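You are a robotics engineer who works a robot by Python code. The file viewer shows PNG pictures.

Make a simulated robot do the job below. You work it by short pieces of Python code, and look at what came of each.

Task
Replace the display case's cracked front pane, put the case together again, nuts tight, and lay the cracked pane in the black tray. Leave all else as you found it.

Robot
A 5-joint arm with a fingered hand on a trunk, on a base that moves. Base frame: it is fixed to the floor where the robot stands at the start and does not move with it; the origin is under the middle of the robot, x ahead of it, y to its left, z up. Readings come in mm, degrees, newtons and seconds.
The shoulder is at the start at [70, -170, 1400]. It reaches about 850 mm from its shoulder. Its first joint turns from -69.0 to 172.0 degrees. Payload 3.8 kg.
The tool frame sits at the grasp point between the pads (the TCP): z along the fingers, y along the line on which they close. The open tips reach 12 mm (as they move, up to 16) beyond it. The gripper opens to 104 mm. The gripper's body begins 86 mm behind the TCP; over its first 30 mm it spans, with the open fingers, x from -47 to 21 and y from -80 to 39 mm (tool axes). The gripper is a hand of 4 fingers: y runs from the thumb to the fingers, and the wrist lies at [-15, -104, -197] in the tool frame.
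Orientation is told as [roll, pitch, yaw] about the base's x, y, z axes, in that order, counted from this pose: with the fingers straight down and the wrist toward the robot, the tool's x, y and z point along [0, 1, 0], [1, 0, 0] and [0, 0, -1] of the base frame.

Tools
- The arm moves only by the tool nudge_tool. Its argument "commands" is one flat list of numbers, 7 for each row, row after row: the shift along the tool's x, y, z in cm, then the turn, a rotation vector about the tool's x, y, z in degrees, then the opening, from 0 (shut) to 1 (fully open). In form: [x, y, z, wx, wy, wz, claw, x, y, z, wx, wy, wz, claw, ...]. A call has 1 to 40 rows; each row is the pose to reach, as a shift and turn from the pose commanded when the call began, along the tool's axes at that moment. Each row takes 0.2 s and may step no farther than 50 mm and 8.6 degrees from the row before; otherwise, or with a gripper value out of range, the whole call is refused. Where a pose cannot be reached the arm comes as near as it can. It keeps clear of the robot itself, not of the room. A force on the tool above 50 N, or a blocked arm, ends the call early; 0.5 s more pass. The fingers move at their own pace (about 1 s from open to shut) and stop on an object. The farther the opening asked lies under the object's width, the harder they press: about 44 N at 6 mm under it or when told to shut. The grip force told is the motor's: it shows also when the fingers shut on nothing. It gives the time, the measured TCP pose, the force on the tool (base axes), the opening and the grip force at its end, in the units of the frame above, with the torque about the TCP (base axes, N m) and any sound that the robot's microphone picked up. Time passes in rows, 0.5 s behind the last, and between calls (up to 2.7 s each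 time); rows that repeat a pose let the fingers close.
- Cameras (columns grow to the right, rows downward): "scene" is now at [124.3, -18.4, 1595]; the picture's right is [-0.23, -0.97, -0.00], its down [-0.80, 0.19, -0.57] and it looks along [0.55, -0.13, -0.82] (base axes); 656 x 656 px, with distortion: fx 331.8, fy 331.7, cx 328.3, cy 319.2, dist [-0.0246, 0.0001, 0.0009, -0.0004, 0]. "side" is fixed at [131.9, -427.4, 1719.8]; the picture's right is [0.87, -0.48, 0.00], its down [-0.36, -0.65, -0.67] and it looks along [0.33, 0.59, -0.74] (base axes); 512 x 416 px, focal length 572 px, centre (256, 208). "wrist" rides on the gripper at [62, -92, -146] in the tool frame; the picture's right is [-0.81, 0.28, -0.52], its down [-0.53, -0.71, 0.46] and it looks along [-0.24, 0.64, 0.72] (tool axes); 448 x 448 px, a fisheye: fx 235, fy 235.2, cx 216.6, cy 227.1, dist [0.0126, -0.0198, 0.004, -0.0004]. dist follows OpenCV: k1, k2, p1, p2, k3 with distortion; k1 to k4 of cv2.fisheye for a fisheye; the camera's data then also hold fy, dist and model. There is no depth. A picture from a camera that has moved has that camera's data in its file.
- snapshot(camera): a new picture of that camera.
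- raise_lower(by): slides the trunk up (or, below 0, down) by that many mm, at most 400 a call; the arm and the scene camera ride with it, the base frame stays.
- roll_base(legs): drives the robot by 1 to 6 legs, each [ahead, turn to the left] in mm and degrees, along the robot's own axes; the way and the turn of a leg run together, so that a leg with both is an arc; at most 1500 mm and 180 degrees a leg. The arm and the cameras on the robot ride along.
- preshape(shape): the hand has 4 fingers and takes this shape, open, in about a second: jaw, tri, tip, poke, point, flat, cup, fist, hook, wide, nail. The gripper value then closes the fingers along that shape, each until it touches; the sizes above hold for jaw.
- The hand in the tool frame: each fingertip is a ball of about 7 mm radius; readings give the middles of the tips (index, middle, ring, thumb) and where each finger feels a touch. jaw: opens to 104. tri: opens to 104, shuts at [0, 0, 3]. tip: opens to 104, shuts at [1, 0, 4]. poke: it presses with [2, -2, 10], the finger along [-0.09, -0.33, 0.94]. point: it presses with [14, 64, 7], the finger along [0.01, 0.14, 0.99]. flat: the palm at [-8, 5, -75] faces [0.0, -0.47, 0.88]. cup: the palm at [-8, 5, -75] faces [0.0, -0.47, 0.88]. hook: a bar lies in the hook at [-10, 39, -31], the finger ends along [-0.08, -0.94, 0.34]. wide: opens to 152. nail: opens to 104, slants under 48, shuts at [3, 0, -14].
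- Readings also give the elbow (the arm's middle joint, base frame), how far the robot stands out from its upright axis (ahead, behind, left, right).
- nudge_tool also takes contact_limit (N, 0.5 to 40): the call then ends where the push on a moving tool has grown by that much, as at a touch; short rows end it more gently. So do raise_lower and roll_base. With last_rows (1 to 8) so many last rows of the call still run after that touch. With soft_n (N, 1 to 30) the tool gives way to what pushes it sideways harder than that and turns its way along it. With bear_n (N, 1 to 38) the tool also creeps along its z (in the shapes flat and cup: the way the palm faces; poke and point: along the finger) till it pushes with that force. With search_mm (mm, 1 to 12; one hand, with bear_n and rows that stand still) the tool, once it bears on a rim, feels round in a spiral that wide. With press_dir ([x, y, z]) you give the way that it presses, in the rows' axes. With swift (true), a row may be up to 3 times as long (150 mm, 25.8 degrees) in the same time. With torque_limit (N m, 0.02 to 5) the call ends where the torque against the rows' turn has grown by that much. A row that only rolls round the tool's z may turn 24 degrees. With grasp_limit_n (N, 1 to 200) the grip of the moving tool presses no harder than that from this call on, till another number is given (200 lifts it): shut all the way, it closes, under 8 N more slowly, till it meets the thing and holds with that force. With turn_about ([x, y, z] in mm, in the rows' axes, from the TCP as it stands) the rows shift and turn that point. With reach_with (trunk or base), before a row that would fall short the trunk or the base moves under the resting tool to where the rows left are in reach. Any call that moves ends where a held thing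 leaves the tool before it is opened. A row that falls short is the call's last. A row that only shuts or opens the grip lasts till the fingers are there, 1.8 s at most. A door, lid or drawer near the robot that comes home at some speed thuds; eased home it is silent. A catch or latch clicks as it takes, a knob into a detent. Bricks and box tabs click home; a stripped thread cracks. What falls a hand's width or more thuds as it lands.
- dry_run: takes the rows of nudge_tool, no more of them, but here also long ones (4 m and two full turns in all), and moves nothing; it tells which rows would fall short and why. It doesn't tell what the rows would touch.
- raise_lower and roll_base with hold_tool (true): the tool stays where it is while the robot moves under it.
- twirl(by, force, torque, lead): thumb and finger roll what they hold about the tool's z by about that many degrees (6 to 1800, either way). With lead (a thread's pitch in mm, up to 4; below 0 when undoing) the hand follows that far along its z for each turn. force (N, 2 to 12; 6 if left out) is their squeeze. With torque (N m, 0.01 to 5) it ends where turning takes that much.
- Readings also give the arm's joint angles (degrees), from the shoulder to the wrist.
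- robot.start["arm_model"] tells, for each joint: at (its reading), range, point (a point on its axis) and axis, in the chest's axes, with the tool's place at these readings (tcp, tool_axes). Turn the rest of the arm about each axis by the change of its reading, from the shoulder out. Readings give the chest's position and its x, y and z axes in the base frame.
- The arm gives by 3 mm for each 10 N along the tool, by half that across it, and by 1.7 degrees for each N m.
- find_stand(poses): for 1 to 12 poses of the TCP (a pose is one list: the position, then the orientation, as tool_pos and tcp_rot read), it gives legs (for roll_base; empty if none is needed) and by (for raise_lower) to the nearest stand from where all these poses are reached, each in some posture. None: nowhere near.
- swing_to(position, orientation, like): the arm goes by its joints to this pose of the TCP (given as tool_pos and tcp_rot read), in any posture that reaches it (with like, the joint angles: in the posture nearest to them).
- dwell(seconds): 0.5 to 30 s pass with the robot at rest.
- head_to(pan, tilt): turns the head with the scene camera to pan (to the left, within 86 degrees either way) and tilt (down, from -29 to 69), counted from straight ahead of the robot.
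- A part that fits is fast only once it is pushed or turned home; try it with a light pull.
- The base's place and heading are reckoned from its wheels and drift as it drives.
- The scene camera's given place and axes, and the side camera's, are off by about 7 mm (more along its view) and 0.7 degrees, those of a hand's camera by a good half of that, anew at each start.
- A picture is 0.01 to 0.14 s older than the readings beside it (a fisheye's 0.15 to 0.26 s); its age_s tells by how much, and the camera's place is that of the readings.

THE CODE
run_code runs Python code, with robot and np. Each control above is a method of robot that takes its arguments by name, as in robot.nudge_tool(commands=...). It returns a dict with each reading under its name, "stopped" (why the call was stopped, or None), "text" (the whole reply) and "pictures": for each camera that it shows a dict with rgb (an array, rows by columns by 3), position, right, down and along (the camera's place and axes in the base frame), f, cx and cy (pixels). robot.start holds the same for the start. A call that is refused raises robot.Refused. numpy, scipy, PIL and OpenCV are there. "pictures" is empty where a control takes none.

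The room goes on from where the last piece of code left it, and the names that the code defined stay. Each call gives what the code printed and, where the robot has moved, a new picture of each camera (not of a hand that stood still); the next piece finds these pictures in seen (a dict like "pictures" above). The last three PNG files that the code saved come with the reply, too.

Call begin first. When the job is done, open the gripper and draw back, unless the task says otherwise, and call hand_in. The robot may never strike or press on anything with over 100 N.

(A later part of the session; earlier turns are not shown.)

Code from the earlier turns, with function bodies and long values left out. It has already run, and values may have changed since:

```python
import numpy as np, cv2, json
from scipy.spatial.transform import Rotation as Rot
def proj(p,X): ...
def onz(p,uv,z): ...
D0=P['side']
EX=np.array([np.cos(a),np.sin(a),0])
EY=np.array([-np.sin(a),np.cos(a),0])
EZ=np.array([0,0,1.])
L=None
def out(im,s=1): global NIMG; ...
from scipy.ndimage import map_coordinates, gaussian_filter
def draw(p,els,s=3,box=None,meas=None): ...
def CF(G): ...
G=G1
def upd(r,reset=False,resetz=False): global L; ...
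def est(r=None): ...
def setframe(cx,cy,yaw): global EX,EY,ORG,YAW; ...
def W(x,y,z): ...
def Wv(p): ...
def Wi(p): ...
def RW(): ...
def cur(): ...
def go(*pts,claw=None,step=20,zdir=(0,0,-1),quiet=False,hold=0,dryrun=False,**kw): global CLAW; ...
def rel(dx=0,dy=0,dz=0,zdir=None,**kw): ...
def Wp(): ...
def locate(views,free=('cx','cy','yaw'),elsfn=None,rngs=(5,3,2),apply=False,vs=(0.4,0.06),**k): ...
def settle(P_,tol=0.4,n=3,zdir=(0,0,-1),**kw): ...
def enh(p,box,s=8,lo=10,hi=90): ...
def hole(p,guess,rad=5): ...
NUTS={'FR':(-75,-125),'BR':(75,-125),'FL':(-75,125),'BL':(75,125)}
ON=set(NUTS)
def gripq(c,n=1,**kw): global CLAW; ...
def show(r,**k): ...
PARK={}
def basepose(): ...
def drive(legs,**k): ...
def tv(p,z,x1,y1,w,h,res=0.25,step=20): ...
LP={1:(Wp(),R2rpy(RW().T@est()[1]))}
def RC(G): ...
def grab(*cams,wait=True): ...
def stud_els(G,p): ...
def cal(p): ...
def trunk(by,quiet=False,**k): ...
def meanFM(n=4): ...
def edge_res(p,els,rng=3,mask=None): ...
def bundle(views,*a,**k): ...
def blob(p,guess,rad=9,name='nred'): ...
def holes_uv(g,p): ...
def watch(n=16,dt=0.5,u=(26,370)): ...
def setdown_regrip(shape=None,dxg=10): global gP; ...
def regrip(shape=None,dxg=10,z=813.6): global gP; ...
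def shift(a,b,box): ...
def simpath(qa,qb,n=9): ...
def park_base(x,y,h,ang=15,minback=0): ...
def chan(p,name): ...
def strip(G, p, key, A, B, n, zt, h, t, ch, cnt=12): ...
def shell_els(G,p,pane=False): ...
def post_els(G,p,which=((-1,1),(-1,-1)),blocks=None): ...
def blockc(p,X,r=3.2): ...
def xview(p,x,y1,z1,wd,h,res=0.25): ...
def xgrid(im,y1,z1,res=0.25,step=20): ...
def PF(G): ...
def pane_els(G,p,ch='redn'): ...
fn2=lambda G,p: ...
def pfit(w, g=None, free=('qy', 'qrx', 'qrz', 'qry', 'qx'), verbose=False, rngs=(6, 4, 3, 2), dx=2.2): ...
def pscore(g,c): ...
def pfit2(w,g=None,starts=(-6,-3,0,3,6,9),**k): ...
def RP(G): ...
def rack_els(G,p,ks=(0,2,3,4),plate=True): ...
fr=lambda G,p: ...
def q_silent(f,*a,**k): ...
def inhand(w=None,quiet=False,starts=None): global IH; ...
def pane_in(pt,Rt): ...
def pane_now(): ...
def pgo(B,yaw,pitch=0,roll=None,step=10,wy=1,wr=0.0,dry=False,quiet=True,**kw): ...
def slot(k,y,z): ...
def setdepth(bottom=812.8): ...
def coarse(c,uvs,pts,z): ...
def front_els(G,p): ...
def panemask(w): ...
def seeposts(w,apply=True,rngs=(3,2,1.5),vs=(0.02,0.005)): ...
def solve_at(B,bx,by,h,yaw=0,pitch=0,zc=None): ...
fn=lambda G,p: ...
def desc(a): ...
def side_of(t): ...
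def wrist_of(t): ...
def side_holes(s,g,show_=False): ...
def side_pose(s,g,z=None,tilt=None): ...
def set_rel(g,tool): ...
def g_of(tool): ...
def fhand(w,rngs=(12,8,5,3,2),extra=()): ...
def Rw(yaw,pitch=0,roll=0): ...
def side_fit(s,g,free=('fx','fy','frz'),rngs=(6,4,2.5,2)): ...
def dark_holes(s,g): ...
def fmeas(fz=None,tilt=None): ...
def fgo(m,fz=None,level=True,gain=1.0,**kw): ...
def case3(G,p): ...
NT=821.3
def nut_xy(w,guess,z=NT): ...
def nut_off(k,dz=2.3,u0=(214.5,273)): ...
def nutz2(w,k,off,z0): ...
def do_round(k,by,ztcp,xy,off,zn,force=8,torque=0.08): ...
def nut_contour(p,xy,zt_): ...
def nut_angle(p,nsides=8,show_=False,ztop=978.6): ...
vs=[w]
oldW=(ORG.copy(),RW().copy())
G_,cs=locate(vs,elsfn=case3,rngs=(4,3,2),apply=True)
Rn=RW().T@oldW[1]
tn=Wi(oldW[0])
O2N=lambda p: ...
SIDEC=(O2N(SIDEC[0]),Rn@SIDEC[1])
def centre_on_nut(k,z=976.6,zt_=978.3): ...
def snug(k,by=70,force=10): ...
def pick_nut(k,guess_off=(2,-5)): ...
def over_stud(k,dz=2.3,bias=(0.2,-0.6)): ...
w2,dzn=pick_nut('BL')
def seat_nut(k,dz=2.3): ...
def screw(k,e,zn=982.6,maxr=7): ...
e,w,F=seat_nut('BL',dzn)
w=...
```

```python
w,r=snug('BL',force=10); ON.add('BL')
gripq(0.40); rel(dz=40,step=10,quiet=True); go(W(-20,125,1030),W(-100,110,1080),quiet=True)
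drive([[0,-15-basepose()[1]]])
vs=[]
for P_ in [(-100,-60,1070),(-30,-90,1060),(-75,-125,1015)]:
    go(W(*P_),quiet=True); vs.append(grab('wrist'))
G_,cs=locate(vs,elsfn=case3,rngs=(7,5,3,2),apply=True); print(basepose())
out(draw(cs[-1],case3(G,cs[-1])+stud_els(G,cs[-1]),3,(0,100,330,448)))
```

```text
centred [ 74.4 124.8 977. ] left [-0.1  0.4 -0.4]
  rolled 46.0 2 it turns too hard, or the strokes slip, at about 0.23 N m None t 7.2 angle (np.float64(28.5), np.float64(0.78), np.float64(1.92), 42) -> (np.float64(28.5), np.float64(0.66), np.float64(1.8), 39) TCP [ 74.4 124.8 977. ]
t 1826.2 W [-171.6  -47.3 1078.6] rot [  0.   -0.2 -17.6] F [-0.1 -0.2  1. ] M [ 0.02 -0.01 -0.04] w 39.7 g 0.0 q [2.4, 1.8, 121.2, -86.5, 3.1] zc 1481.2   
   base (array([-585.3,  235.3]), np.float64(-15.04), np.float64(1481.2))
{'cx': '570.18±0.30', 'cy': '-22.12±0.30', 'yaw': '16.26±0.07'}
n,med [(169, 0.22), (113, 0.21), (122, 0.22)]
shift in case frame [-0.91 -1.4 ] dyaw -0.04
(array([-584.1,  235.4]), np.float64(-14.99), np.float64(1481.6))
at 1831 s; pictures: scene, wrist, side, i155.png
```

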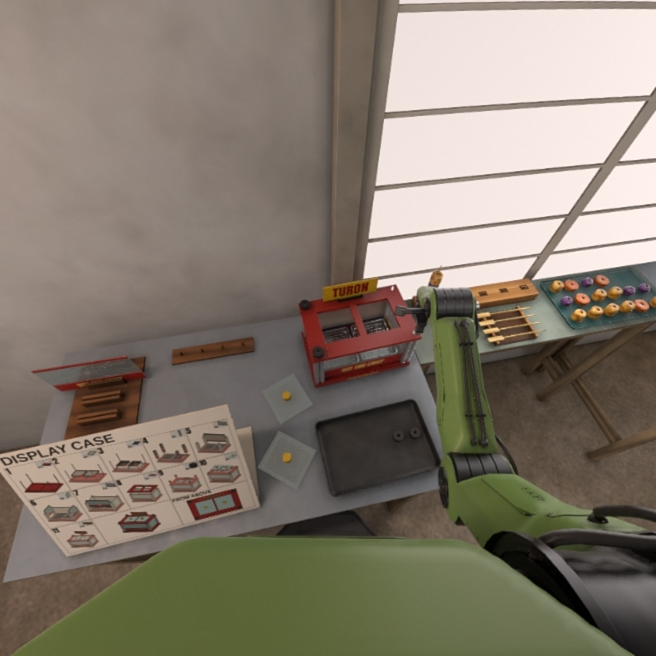

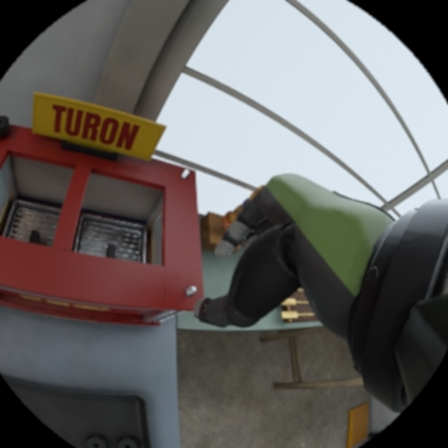

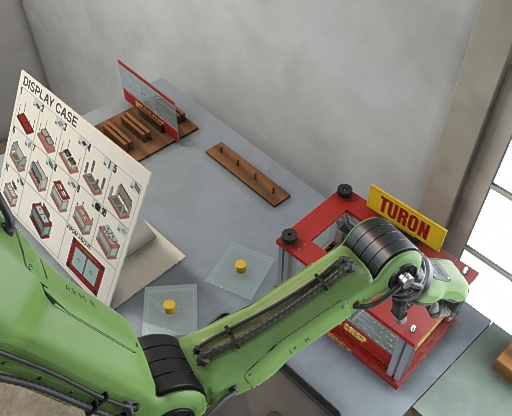

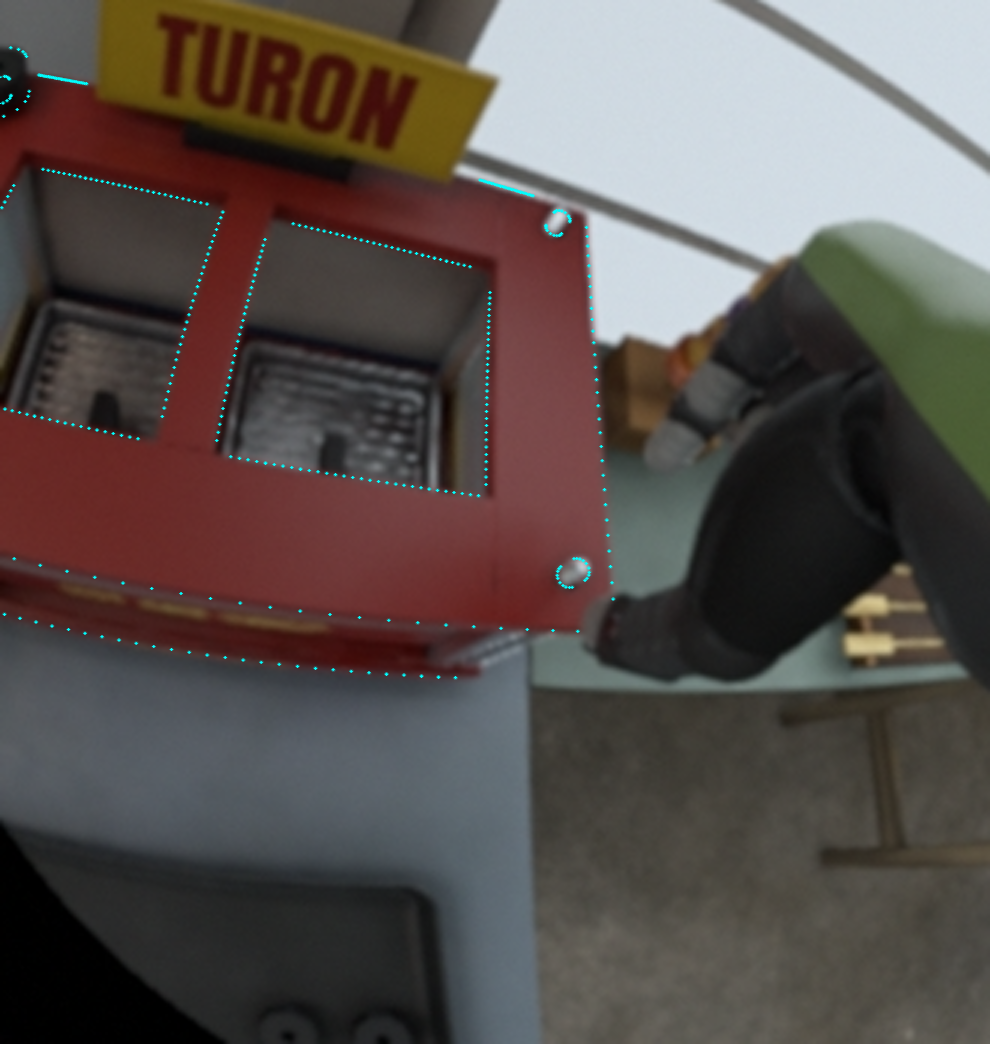

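```python
go(W(-120,-110,1080),quiet=True)
trunk(-65)
for P_ in [(75,-125,1012),(75,-125,976),(-277,-34,819),(-279,-78,819)]: print(P_,go(W(*P_),dryrun=True)[1].round())
w2,dzn=pick_nut('BR',(1,-2))
e,w=over_stud('BR',dzn,bias=(0.2,-0.4))
out(np.hstack([enh(p,(130,200,290,360),4,10,160) for p in (w2,w)]))
```

```text
t 1834.2 W [-119.1 -110.3 1015.1] rot [ -0.    0.  -26.8] F [-0.3 -0.6 -0.4] M [0.02 0.   0.02] w 39.7 g 0.0 q [12.8, 7.7, 107.6, -84.2, 12.6] zc 1415.8   
(75, -125, 1012) [ 47.   2.  49. -59.   2.]
(75, -125, 976) [ 48.   2.  40. -51.   2.]
(-277, -34, 819) [-19.   4. 101. -45.   6.]
(-279, -78, 819) [-18.   9.  99. -45.  15.]
at [-276.   -33.4  819.3] [  0.    0.  -18.4]
  nut at [-275.22  -33.85] [-276.23  -33.2 ] [-275.63  -33.47] dz 2.1
   23.5 8.3 [1.2, 17.5, 4.5] [-0.4, -19.8, 2.4]
  in hand 23.8 [214.8 274.5]
  nut off [-0.02  0.65] robot-only [-0.55  0.66] uv [214.8 275. ] TCP [  75.4 -124.6  998.3] D [ 0.23 -0.6  -0.04  0.02  0.   -0.  ]
  nut off [ 0.6  -0.74] robot-only [ 0.   -0.64] uv [214.9 274.9] TCP [  76.1 -126.2  994.1] D [ 0.48 -0.79 -0.22  0.02  0.01 -0.01]
at 1855 s; pictures: scene, wrist, side, i156.png
```

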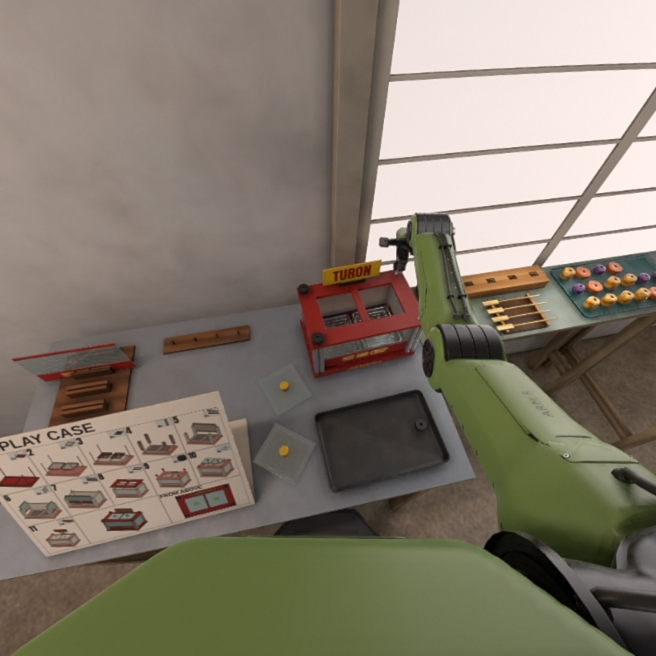

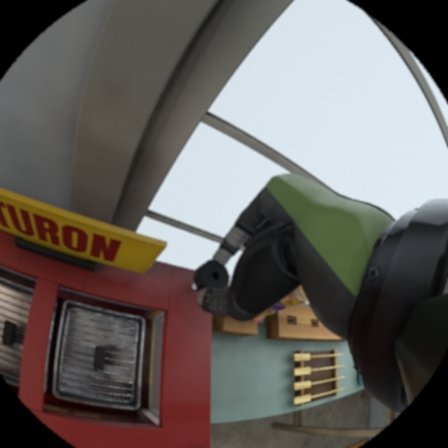

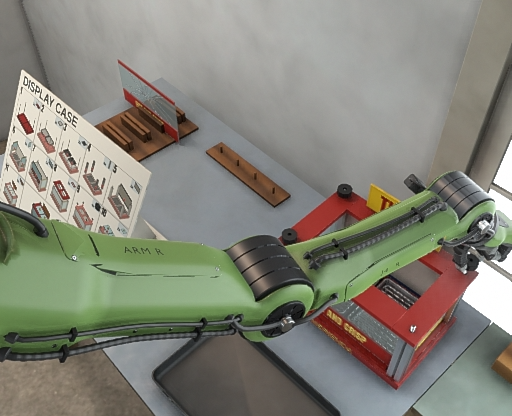

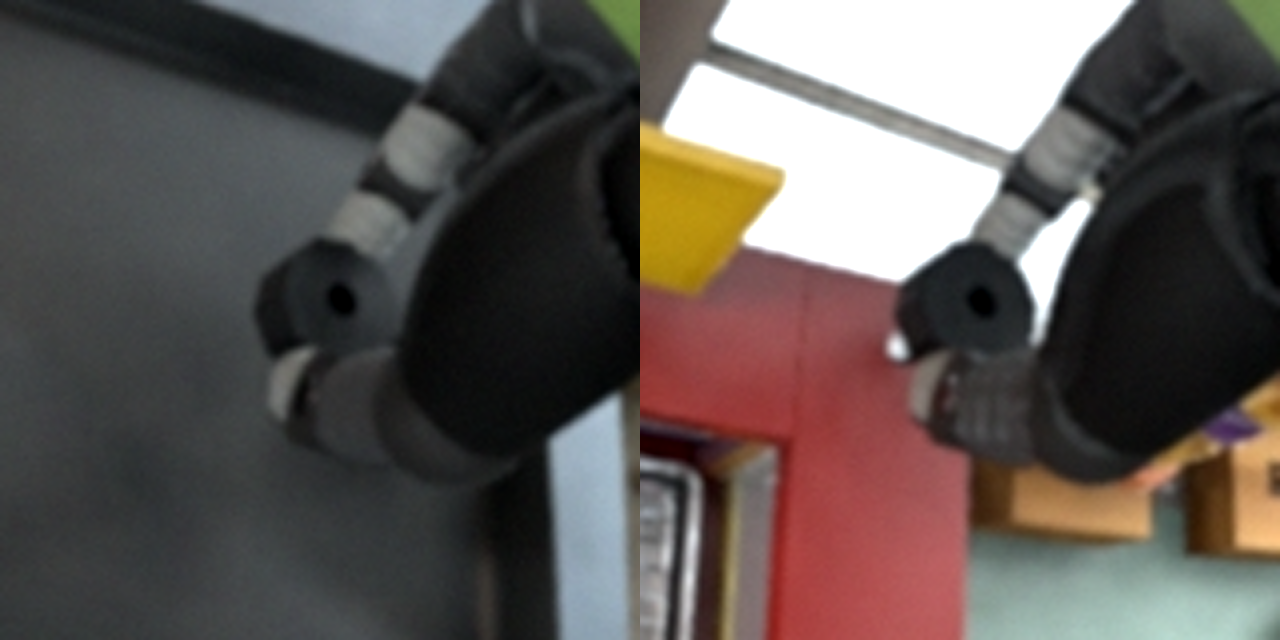

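```python
e,w,F=seat_nut('BR',dzn)
if Wp()[2]<982: w,r=screw('BR',e,Wp()[2]+dzn)
out(enh(w,(130,200,290,360),5,10,160))
```

```text
t 1857.9 W [  75.6 -126.2  980.3] rot [ -0.1  -0.1 -18. ] F [ 0.3  0.2 -0.9] M [0.01 0.01 0.02] w 23.4 g 8.0 q [48.0, 1.9, 41.1, -52.1, 2.0] zc 1415.8   
  nut off [1.25 0.05] robot-only [ 0.62 -0.58] uv [214.4 273.8] TCP [  75.6 -126.2  980.3] D [-0.09 -1.02 -0.51  0.02 -0.01  0.  ]
  F [ 0.5  0.7 -0.1]
rolled 323.0 total 323.0 None None nut (981.66, [0.6, 0.9]) TCP [  75.3 -125.1  979.5]
rolled 322.0 total 645.0 None None nut (979.69, [0.4, 0.6]) TCP [  75.3 -125.1  979.5]
rolled 322.0 total 967.0 None None nut (978.87, [0.2, 0.3]) TCP [  75.8 -123.8  976.5]
rolled 243.0 total 1210.0 it turns too hard, or the strokes slip, at about 0.19 N m None nut (978.2, [0.3, 0.5]) TCP [  75.5 -124.7  976.5]
at 1944 s; pictures: scene, wrist, side, i157.png
```

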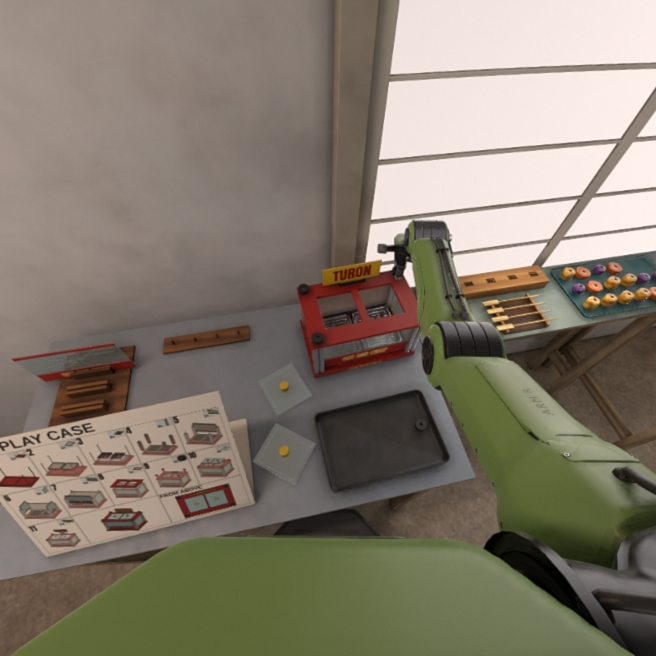

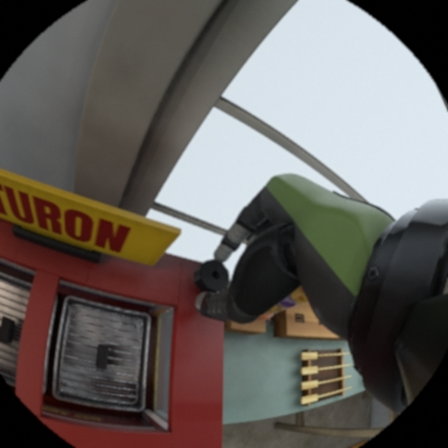

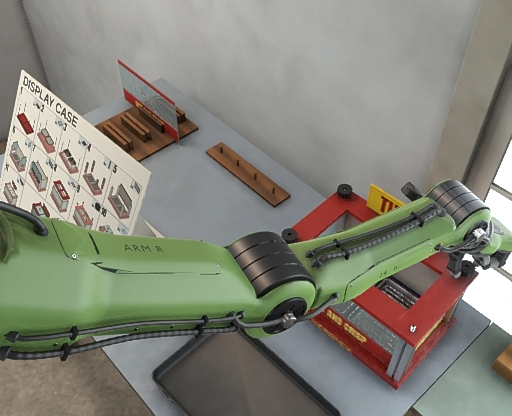

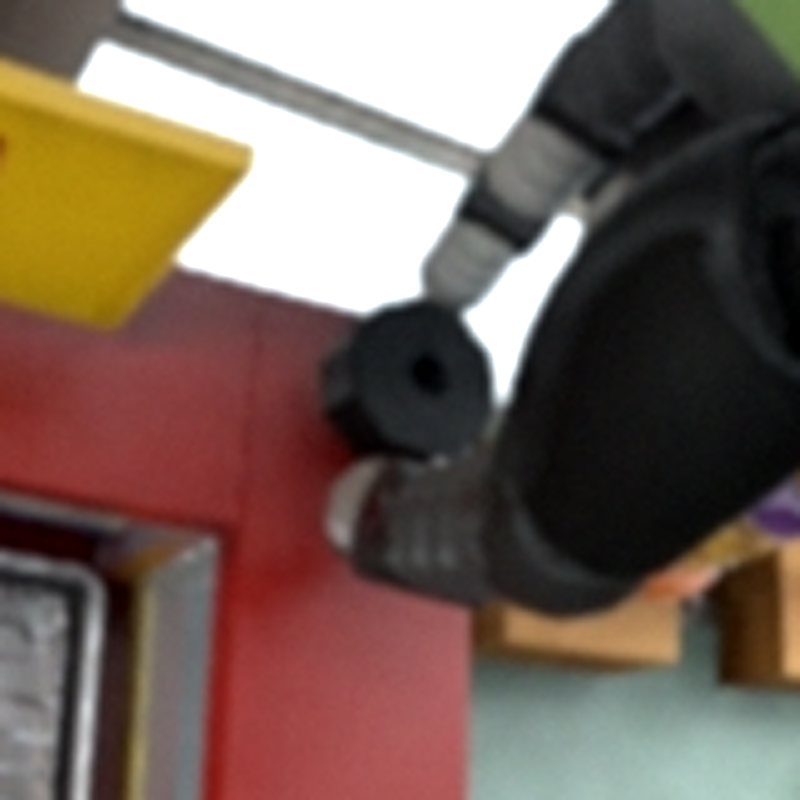

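```python
_na=nut_angle
def nut_angle(p,n=10,**k):
    try: return _na(p,n,**k)
    except Exception as ex: return (None,)*5
wa=centre_on_nut('BR'); w,r=snug('BR',force=10); ON.add('BR')
out(np.hstack([enh(p,(185,250,245,305),8,5,70) for p in (wa,w)]))
gripq(0.40); rel(dz=36,step=10,quiet=True)
w2,dzn=pick_nut('FR',(1,-2))
e,w=over_stud('FR',dzn,bias=(0.1,0))
out(np.hstack([enh(p,(130,200,290,360),4,10,160) for p in (w2,w)]))
```

```text
centred [  75.8 -123.8  976.5] left [-0.4 -0.3  0.1]
  centred [  75.8 -123.8  976.5] left [-0.2 -0.5  0.1]
  rolled 45.0 2 it turns too hard, or the strokes slip, at about 0.24 N m None t 7.3 angle (np.float64(10.5), np.float64(0.0), np.float64(0.26), 5) -> (np.float64(3.0), np.float64(0.0), np.float64(0.05), 2) TCP [  75.5 -124.7  976.5]
at [-279.9  -76.7  818.2] [ -0.2  -0.1 -23.7]
  nut at [-278.71  -77.24] [-279.35  -76.68] [-279.81  -77.19] dz 2.6
   24.5 8.4 [0.2, 17.7, 4.2] [0.2, -19.5, 3.4]
  in hand 24.6 [216.1 274.4]
  nut off [-0.3  -0.98] robot-only [-0.06 -0.47] uv [216.  274.6] TCP [ -74.6 -125.5  997.1] D [ 0.59  0.19 -0.11  0.02  0.02  0.04]
  nut off [ 0.02 -0.01] robot-only [-0.22 -0.19] uv [216.1 274.5] TCP [ -74.7 -124.9  994.9] D [ 0.15 -0.41 -0.44  0.04  0.    0.04]
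at 1979 s; pictures: scene, wrist, side, i158.png, i159.png
```

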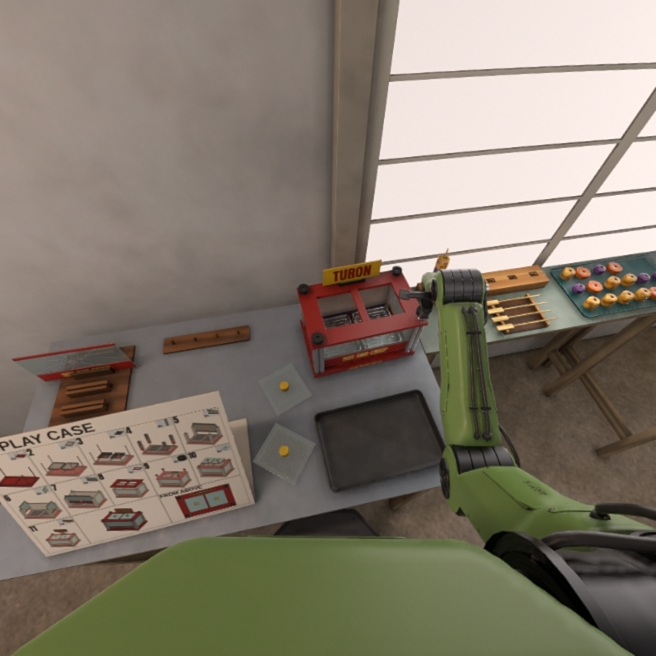

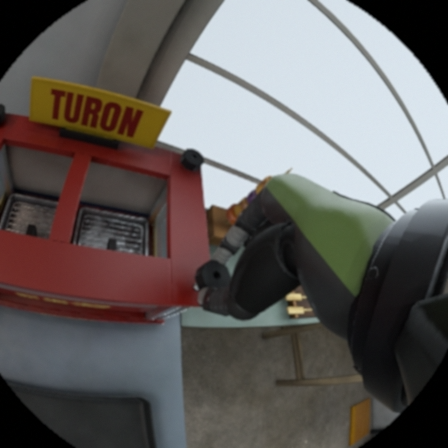

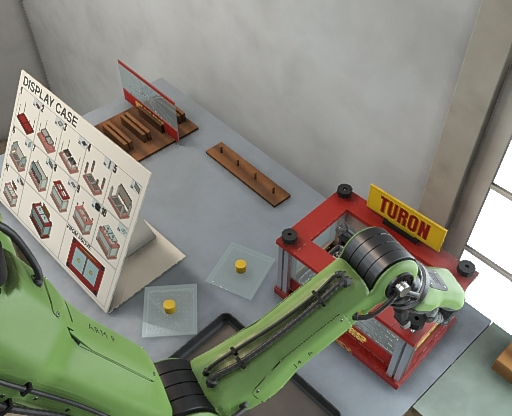

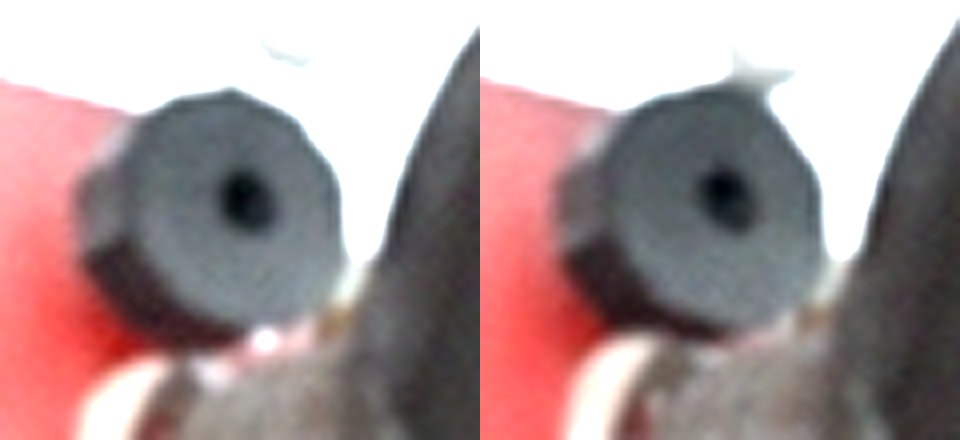

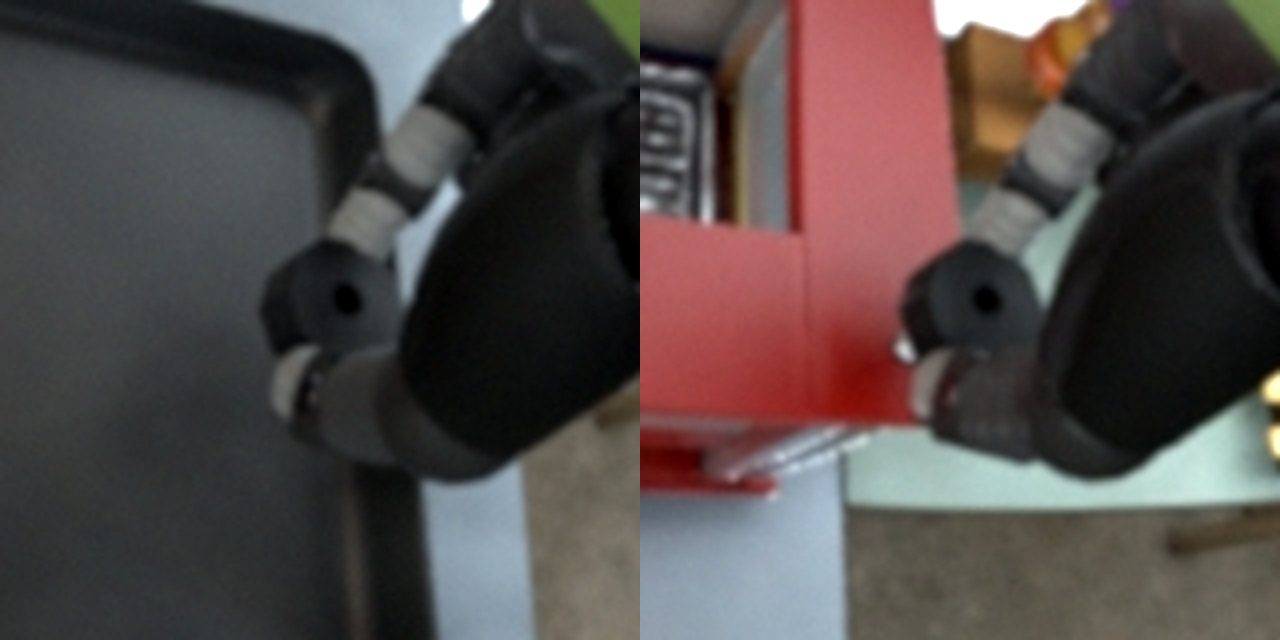

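```python
e,w,F=seat_nut('FR',dzn)
if Wp()[2]<982: w,r=screw('FR',e,Wp()[2]+dzn)
out(enh(w,(130,200,290,360),5,10,160))
```

```text
t 1982.4 W [ -74.4 -124.2  980. ] rot [  0.1   0.1 -25.7] F [ 1.4  0.  -1.6] M [-0.02 -0.03  0.02] w 22.5 g 7.8 q [18.4, 6.7, 92.2, -74.3, 10.7] zc 1415.8 STOP: stopped in row 13: the force on the tool changed by as much  
  nut off [0.63 0.16] robot-only [0.7  0.45] uv [216.1 274.2] TCP [ -74.2 -124.3  980.2] D [ 0.51 -0.14 -0.29  0.    0.02  0.05]
  F [ 0.4 -0.8 -0.9]
rolled 325.0 total 325.0 None None nut (981.81, [-0.1, -0.2]) TCP [ -75.3 -124.7  980.3]
rolled 322.0 total 647.0 None None nut (980.76, [-0.0, -0.0]) TCP [ -74.6 -125.1  979. ]
rolled 320.0 total 967.0 None None nut (979.9, [0.2, 0.3]) TCP [ -75.7 -124.7  978.6]
rolled 229.0 total 1196.0 it turns too hard, or the strokes slip, at about 0.19 N m None nut (979.1, [-0.2, -0.3]) TCP [ -74.9 -124.   976.7]
at 2068 s; pictures: scene, wrist, side, i160.png
```

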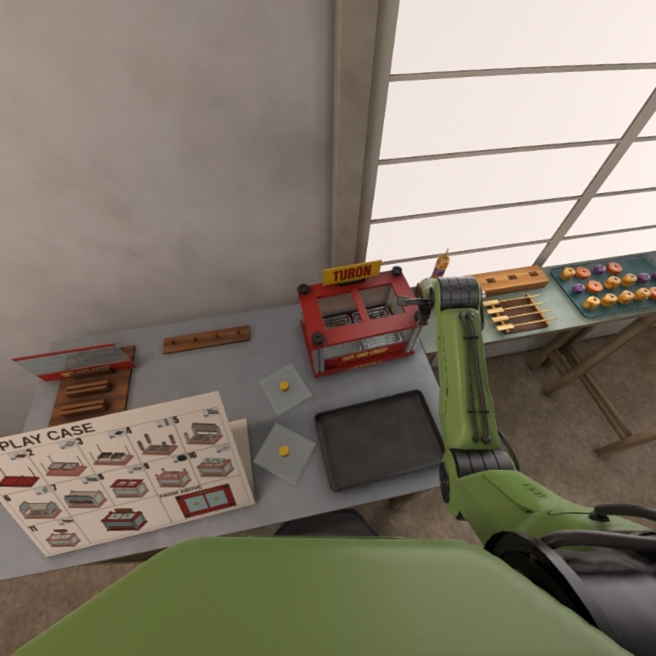

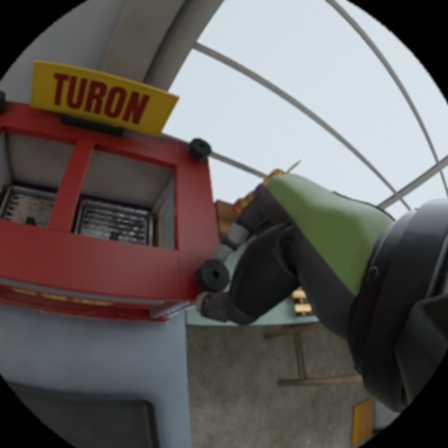

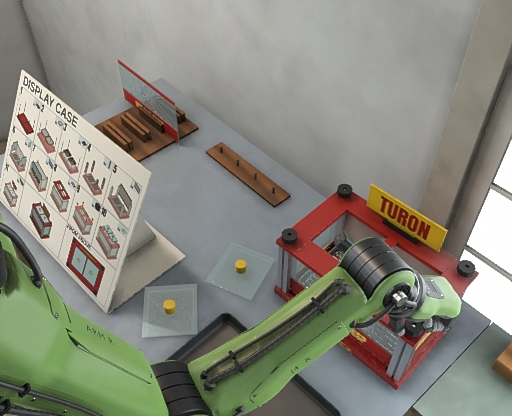

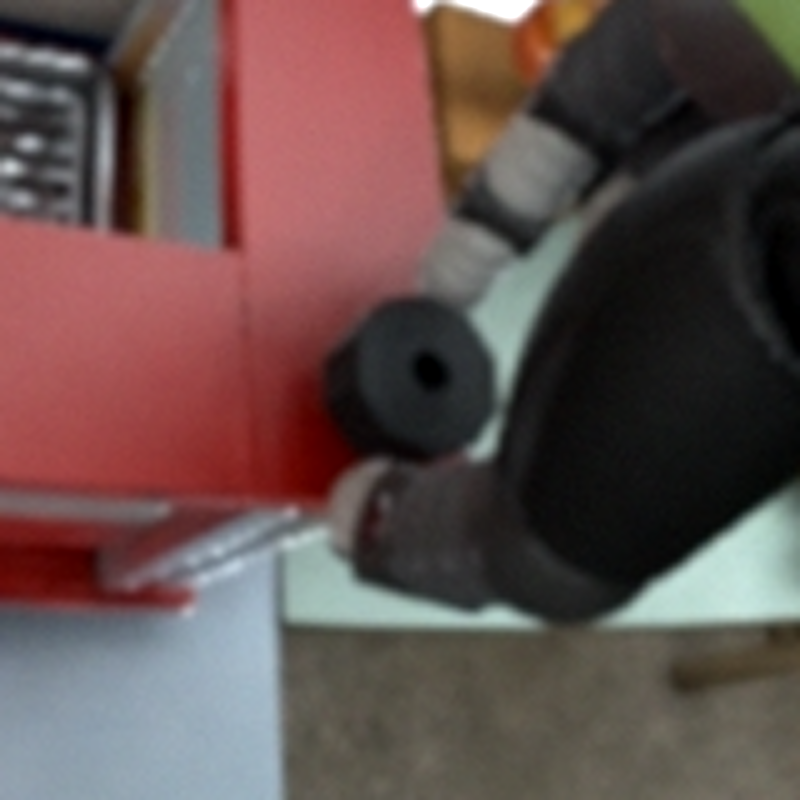

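```python
wa=centre_on_nut('FR'); w,r=snug('FR',force=10); ON.add('FR')
out(np.hstack([enh(p,(185,250,245,305),8,5,70) for p in (wa,w)]))
gripq(0.40); rel(dz=40,step=10,quiet=True); trunk(1483-basepose()[2],quiet=True); go(W(-200,-160,1085),quiet=True)
s=grab('side'); c=cal(s)
d0=D0['rgb'] if isinstance(D0,dict) else D0
rows=[]
for im,Xf in ((s['rgb'],lambda k: W(*NUTS[k],972)),(d0,lambda k: W(*O2N(np.array([*NUTS[k],972.]))))):
    row=[]
    for k in ('FL','BL','BR','FR'):
        u=proj(c,Xf(k)); M=np.array([[10,0,150-10*u[0]],[0,10,150-10*u[1]]]); row.append(cv2.warpAffine(im,M,(300,300),flags=cv2.INTER_CUBIC))
    rows.append(np.hstack(row))
out(np.vstack(rows))
```

```text
centred [ -75.  -125.3  976.2] left [-0.   0.2  0.4]
  centred [ -75.  -125.3  976.2] left [ 0.2 -0.   0.4]
  rolled 44.0 2 it turns too hard, or the strokes slip, at about 0.25 N m None t 7.0 angle (np.float64(33.0), np.float64(0.39), np.float64(1.61), 37) -> (np.float64(13.5), np.float64(0.2), np.float64(1.0), 28) TCP [ -75.  -125.4  976.2]
at 2085 s; pictures: scene, wrist, side, i161.png, i162.png
```

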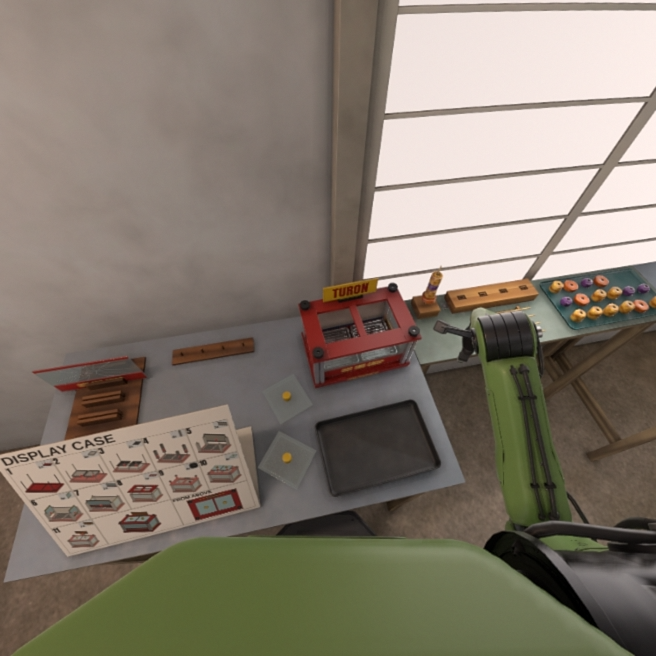

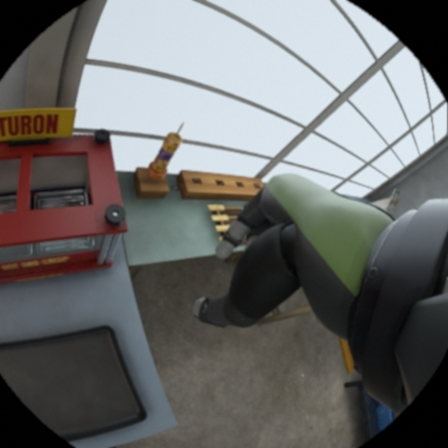

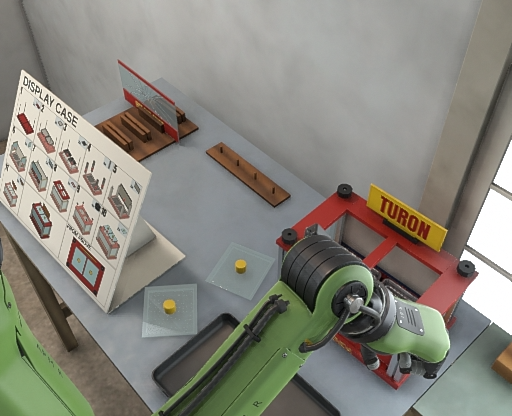

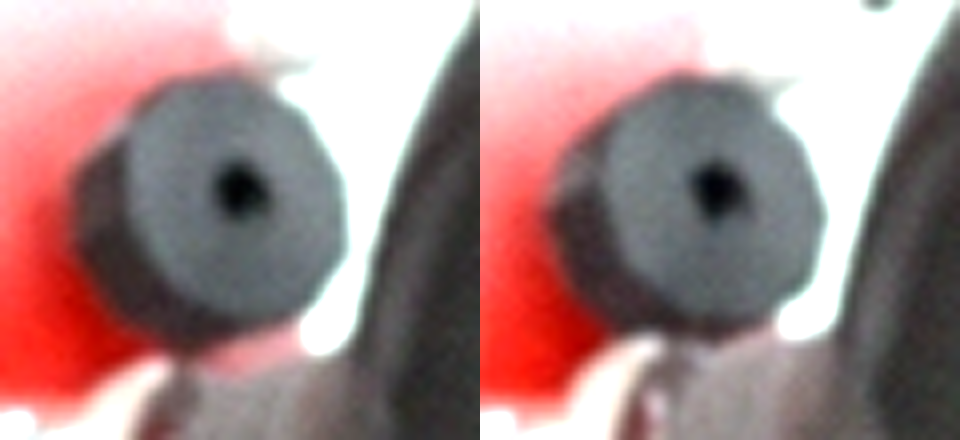

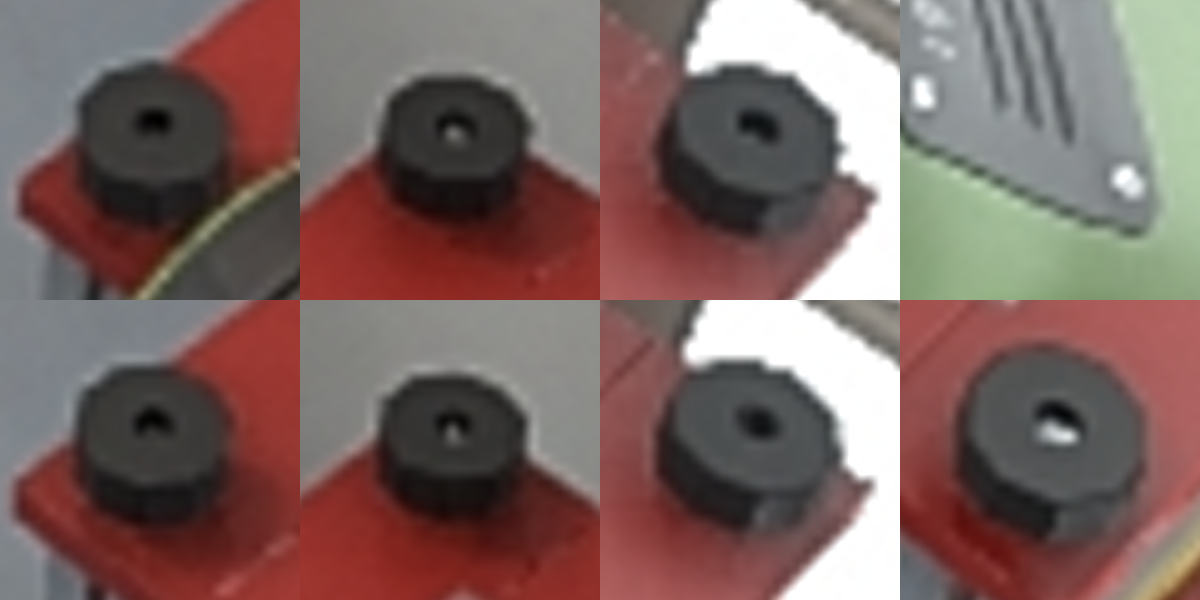

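```python
go(W(-100,-125,1040),W(-75,-125,1010),quiet=True)
wa=centre_on_nut('FR'); w,r=snug('FR',force=10)
out(np.hstack([enh(p,(185,250,245,305),8,5,70) for p in (wa,w)]))
```

```text
centred [ -74.7 -125.9  976.3] left [0.3 0.5 0.3]
  centred [ -73.5 -126.2  976.8] left [0.4 0.2 0.8]
  rolled 46.0 2 it turns too hard, or the strokes slip, at about 0.26 N m None t 7.3 angle (np.float64(13.5), np.float64(0.47), np.float64(1.38), 38) -> (np.float64(7.5), np.float64(0.24), np.float64(0.92), 28) TCP [ -74.1 -126.   975.9]
at 2104 s; pictures: scene, wrist, side, i163.png
```

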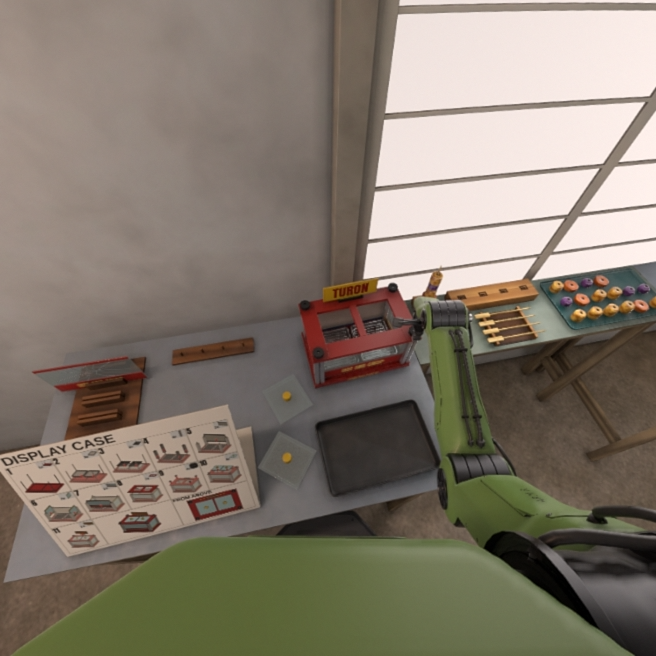

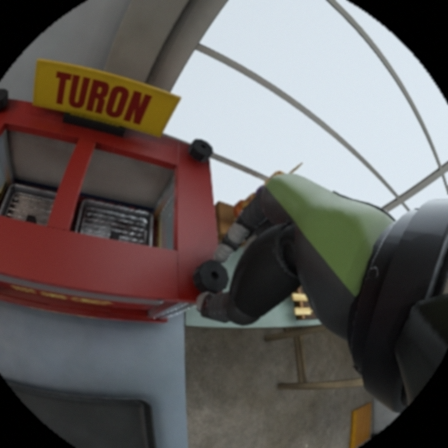

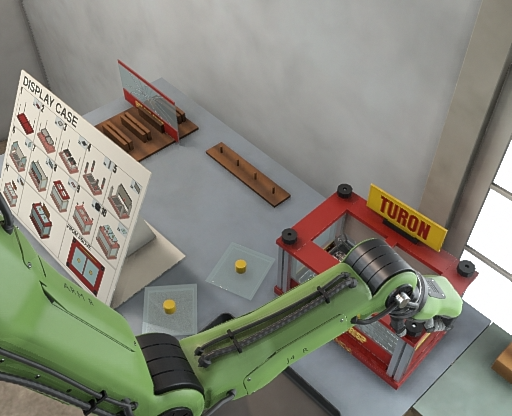

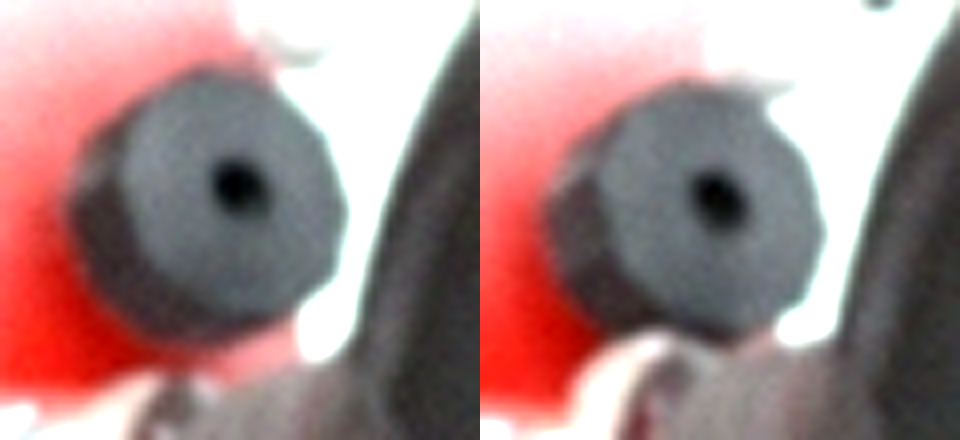

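```python
gripq(0.40); rel(dz=40,step=10,quiet=True); go(W(-110,-90,1080),W(-110,-50,1090),quiet=True)
show(robot.preshape(shape='tri'),quiet=True); gripq(0.42)
drive([[0,18.4-basepose()[1]]])
KL=O2N(LP[1][2]); KR=O2N(LP[-1][2]); print(KL,KR)
go(W(-90,180,1060),quiet=True); w=grab('wrist')
G_,cs=locate([w],elsfn=case3,rngs=(7,5,3,2),apply=True)
go(W(KL[0],KL[1],1020),W(KL[0],KL[1],900),step=20); w=grab('wrist'); c=cal(w)
out(w['rgb'],2.2); out(tv(c,808,-10,310,180,180,0.2,20))
```

```text
t 2113.4 W [ -31.   261.5 1090.8] rot [ 0.1  0.  18.8] F [-0.8 -0.4  0.3] M [ 0.04 -0.01  0.01] w 42.8 g 0.1 q [12.8, -0.1, 110.3, -86.2, 0.0] zc 1482.0   
   base (array([-583.9,  234.9]), np.float64(18.78), np.float64(1482.0))
[-98.14 222.47 823.16] [-253.16  251.65  822.09]
{'cx': '570.56±0.65', 'cy': '-20.63±0.67', 'yaw': '16.37±0.20'}
n,med [(93, 0.16)]
shift in case frame [0.78 1.32] dyaw 0.11
t 2117.9 W [-98.4 223.1 899.5] rot [ 0.   0.2 16.9] F [ 0.1 -1.3  0.6] M [-0.01  0.01  0.  ] w 42.9 g 0.0 q [-4.9, 1.4, 91.8, -50.1, 2.4] zc 1482.0
at 2118 s; pictures: scene, wrist, side, i164.png, i165.png
```

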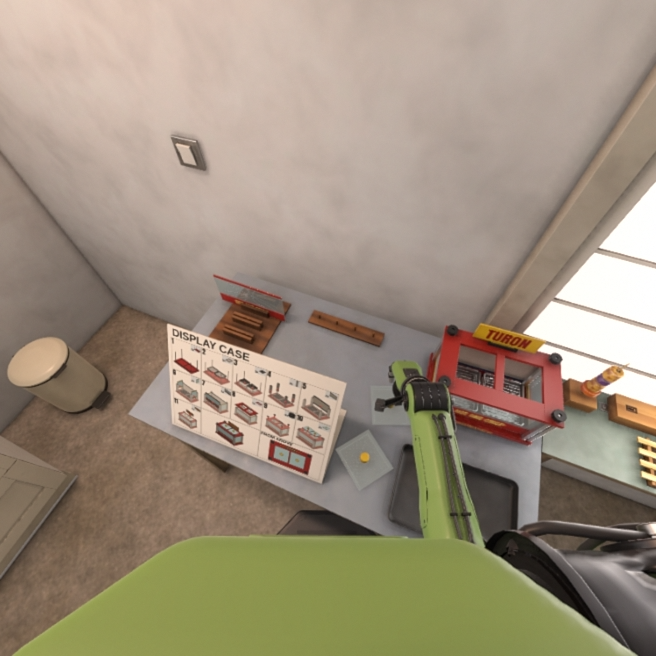

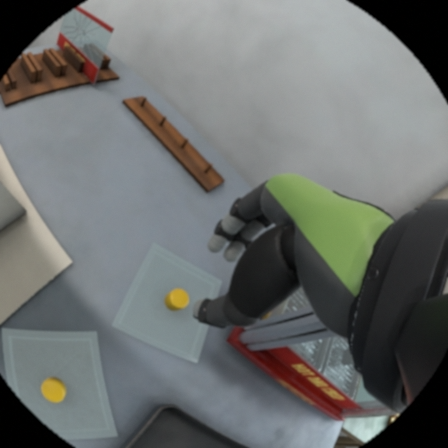

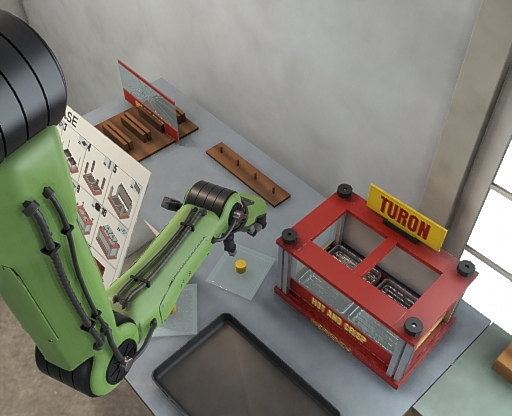

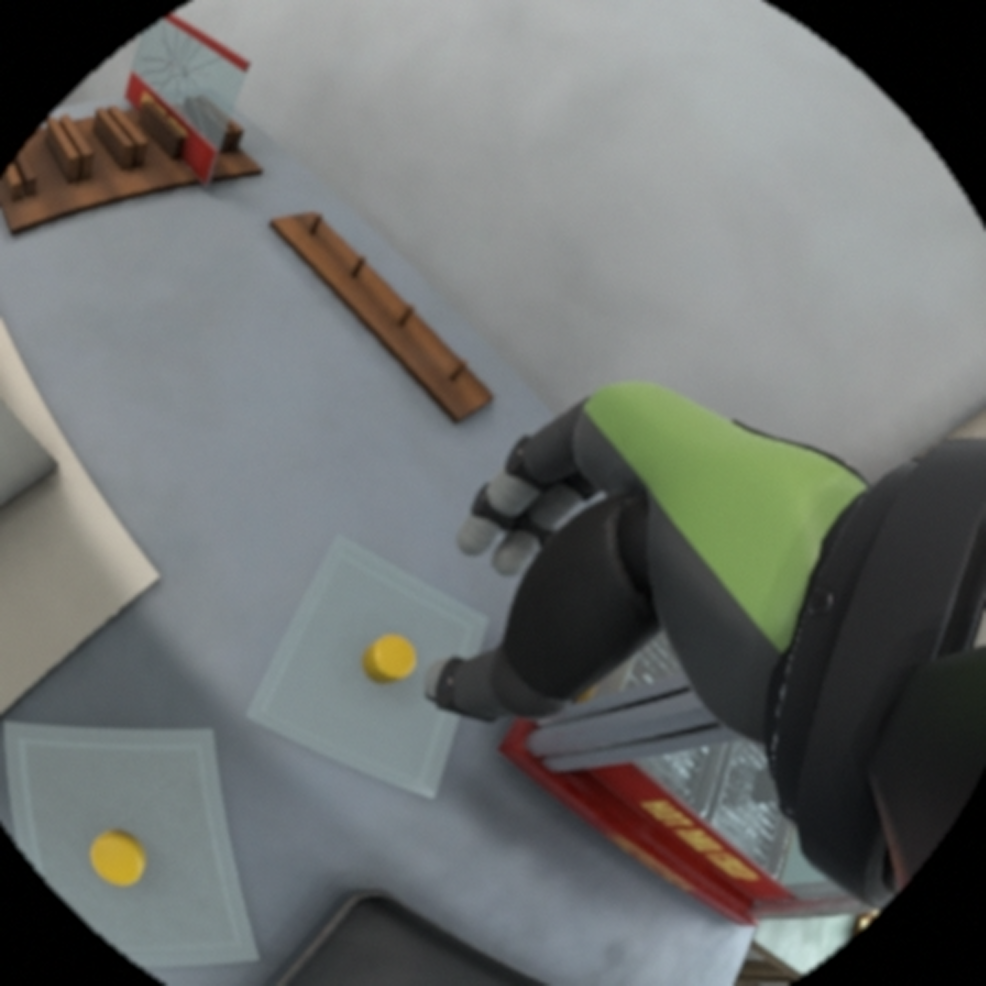

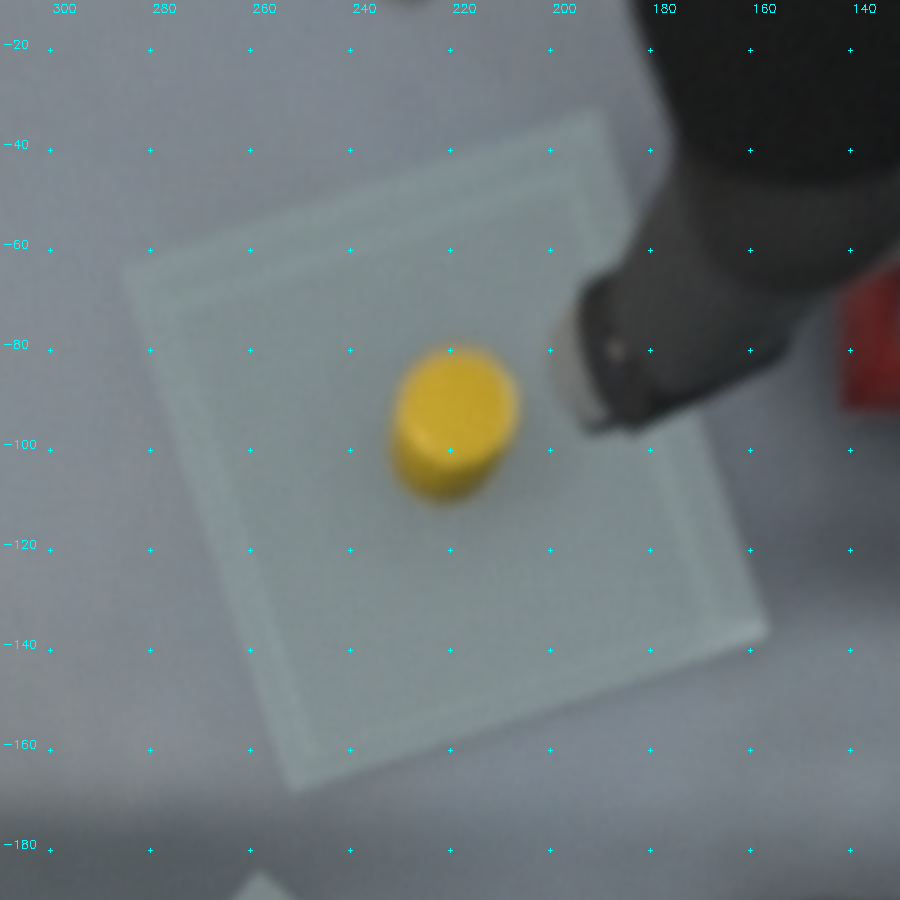

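```python
_chan3=chan
def chan(p,name):
    if name=='grn':
        ch=p.setdefault('ch',{})
        if name not in ch:
            f=p['rgb'].astype(float); ch[name]=gaussian_filter(8*(f[...,1]-0.45*f[...,0]-0.55*f[...,2]),0.9)
        return ch[name]
    return _chan3(p,name)
def LT(G):
    R=RC(G)@Rot.from_euler('xyz',[G['lrx'],G['lry'],G['lrz']],degrees=True).as_matrix(); return CF(G)(G['lx'],G['ly'],G['lz']),R
def lid_els(G,p,ch='grn'):
    o,R=LT(G); T=lambda x,y,z=-1: o+R@np.array([x,y,z]); a,b=G['la'],G['lb']; I=T(0,0); E=[]
    for sg in (1,-1):
        E.append(('seg',T(sg*a,-b+6),T(sg*a,b-6),I,ch,16)); E.append(('seg',T(-a+6,sg*b),T(a-6,sg*b),I,ch,16))
    E.append(('cyl',T(0,0,0),G['rk'],G['hk'],'yel'))
    return E
G.update(lx=-100.3,ly=221,lz=809,lrx=0,lry=0,lrz=18.3,la=55.3,lb=50.2)
wl=w
go(W(-100.3,221,850),step=15,quiet=True); w=grab('wrist')
gl,_,_,cs=bundle([wl,w],G,['lx','ly','lz','lrz','la','lb'],lid_els,rngs=(4,3,2),vs=(0.3,0.05))
out(draw(cs[1],lid_els(gl,cs[1]),4,(80,190,290,400)))
```

```text
{'lx': '-100.51±1.01', 'ly': '221.50±0.43', 'lz': '809.28±1.93', 'lrz': '18.17±0.25', 'la': '55.76±0.52', 'lb': '50.66±0.52'}
n,med [(65, 0.24), (53, 0.21)]
at 2120 s; pictures: scene, wrist, side, i166.png
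```

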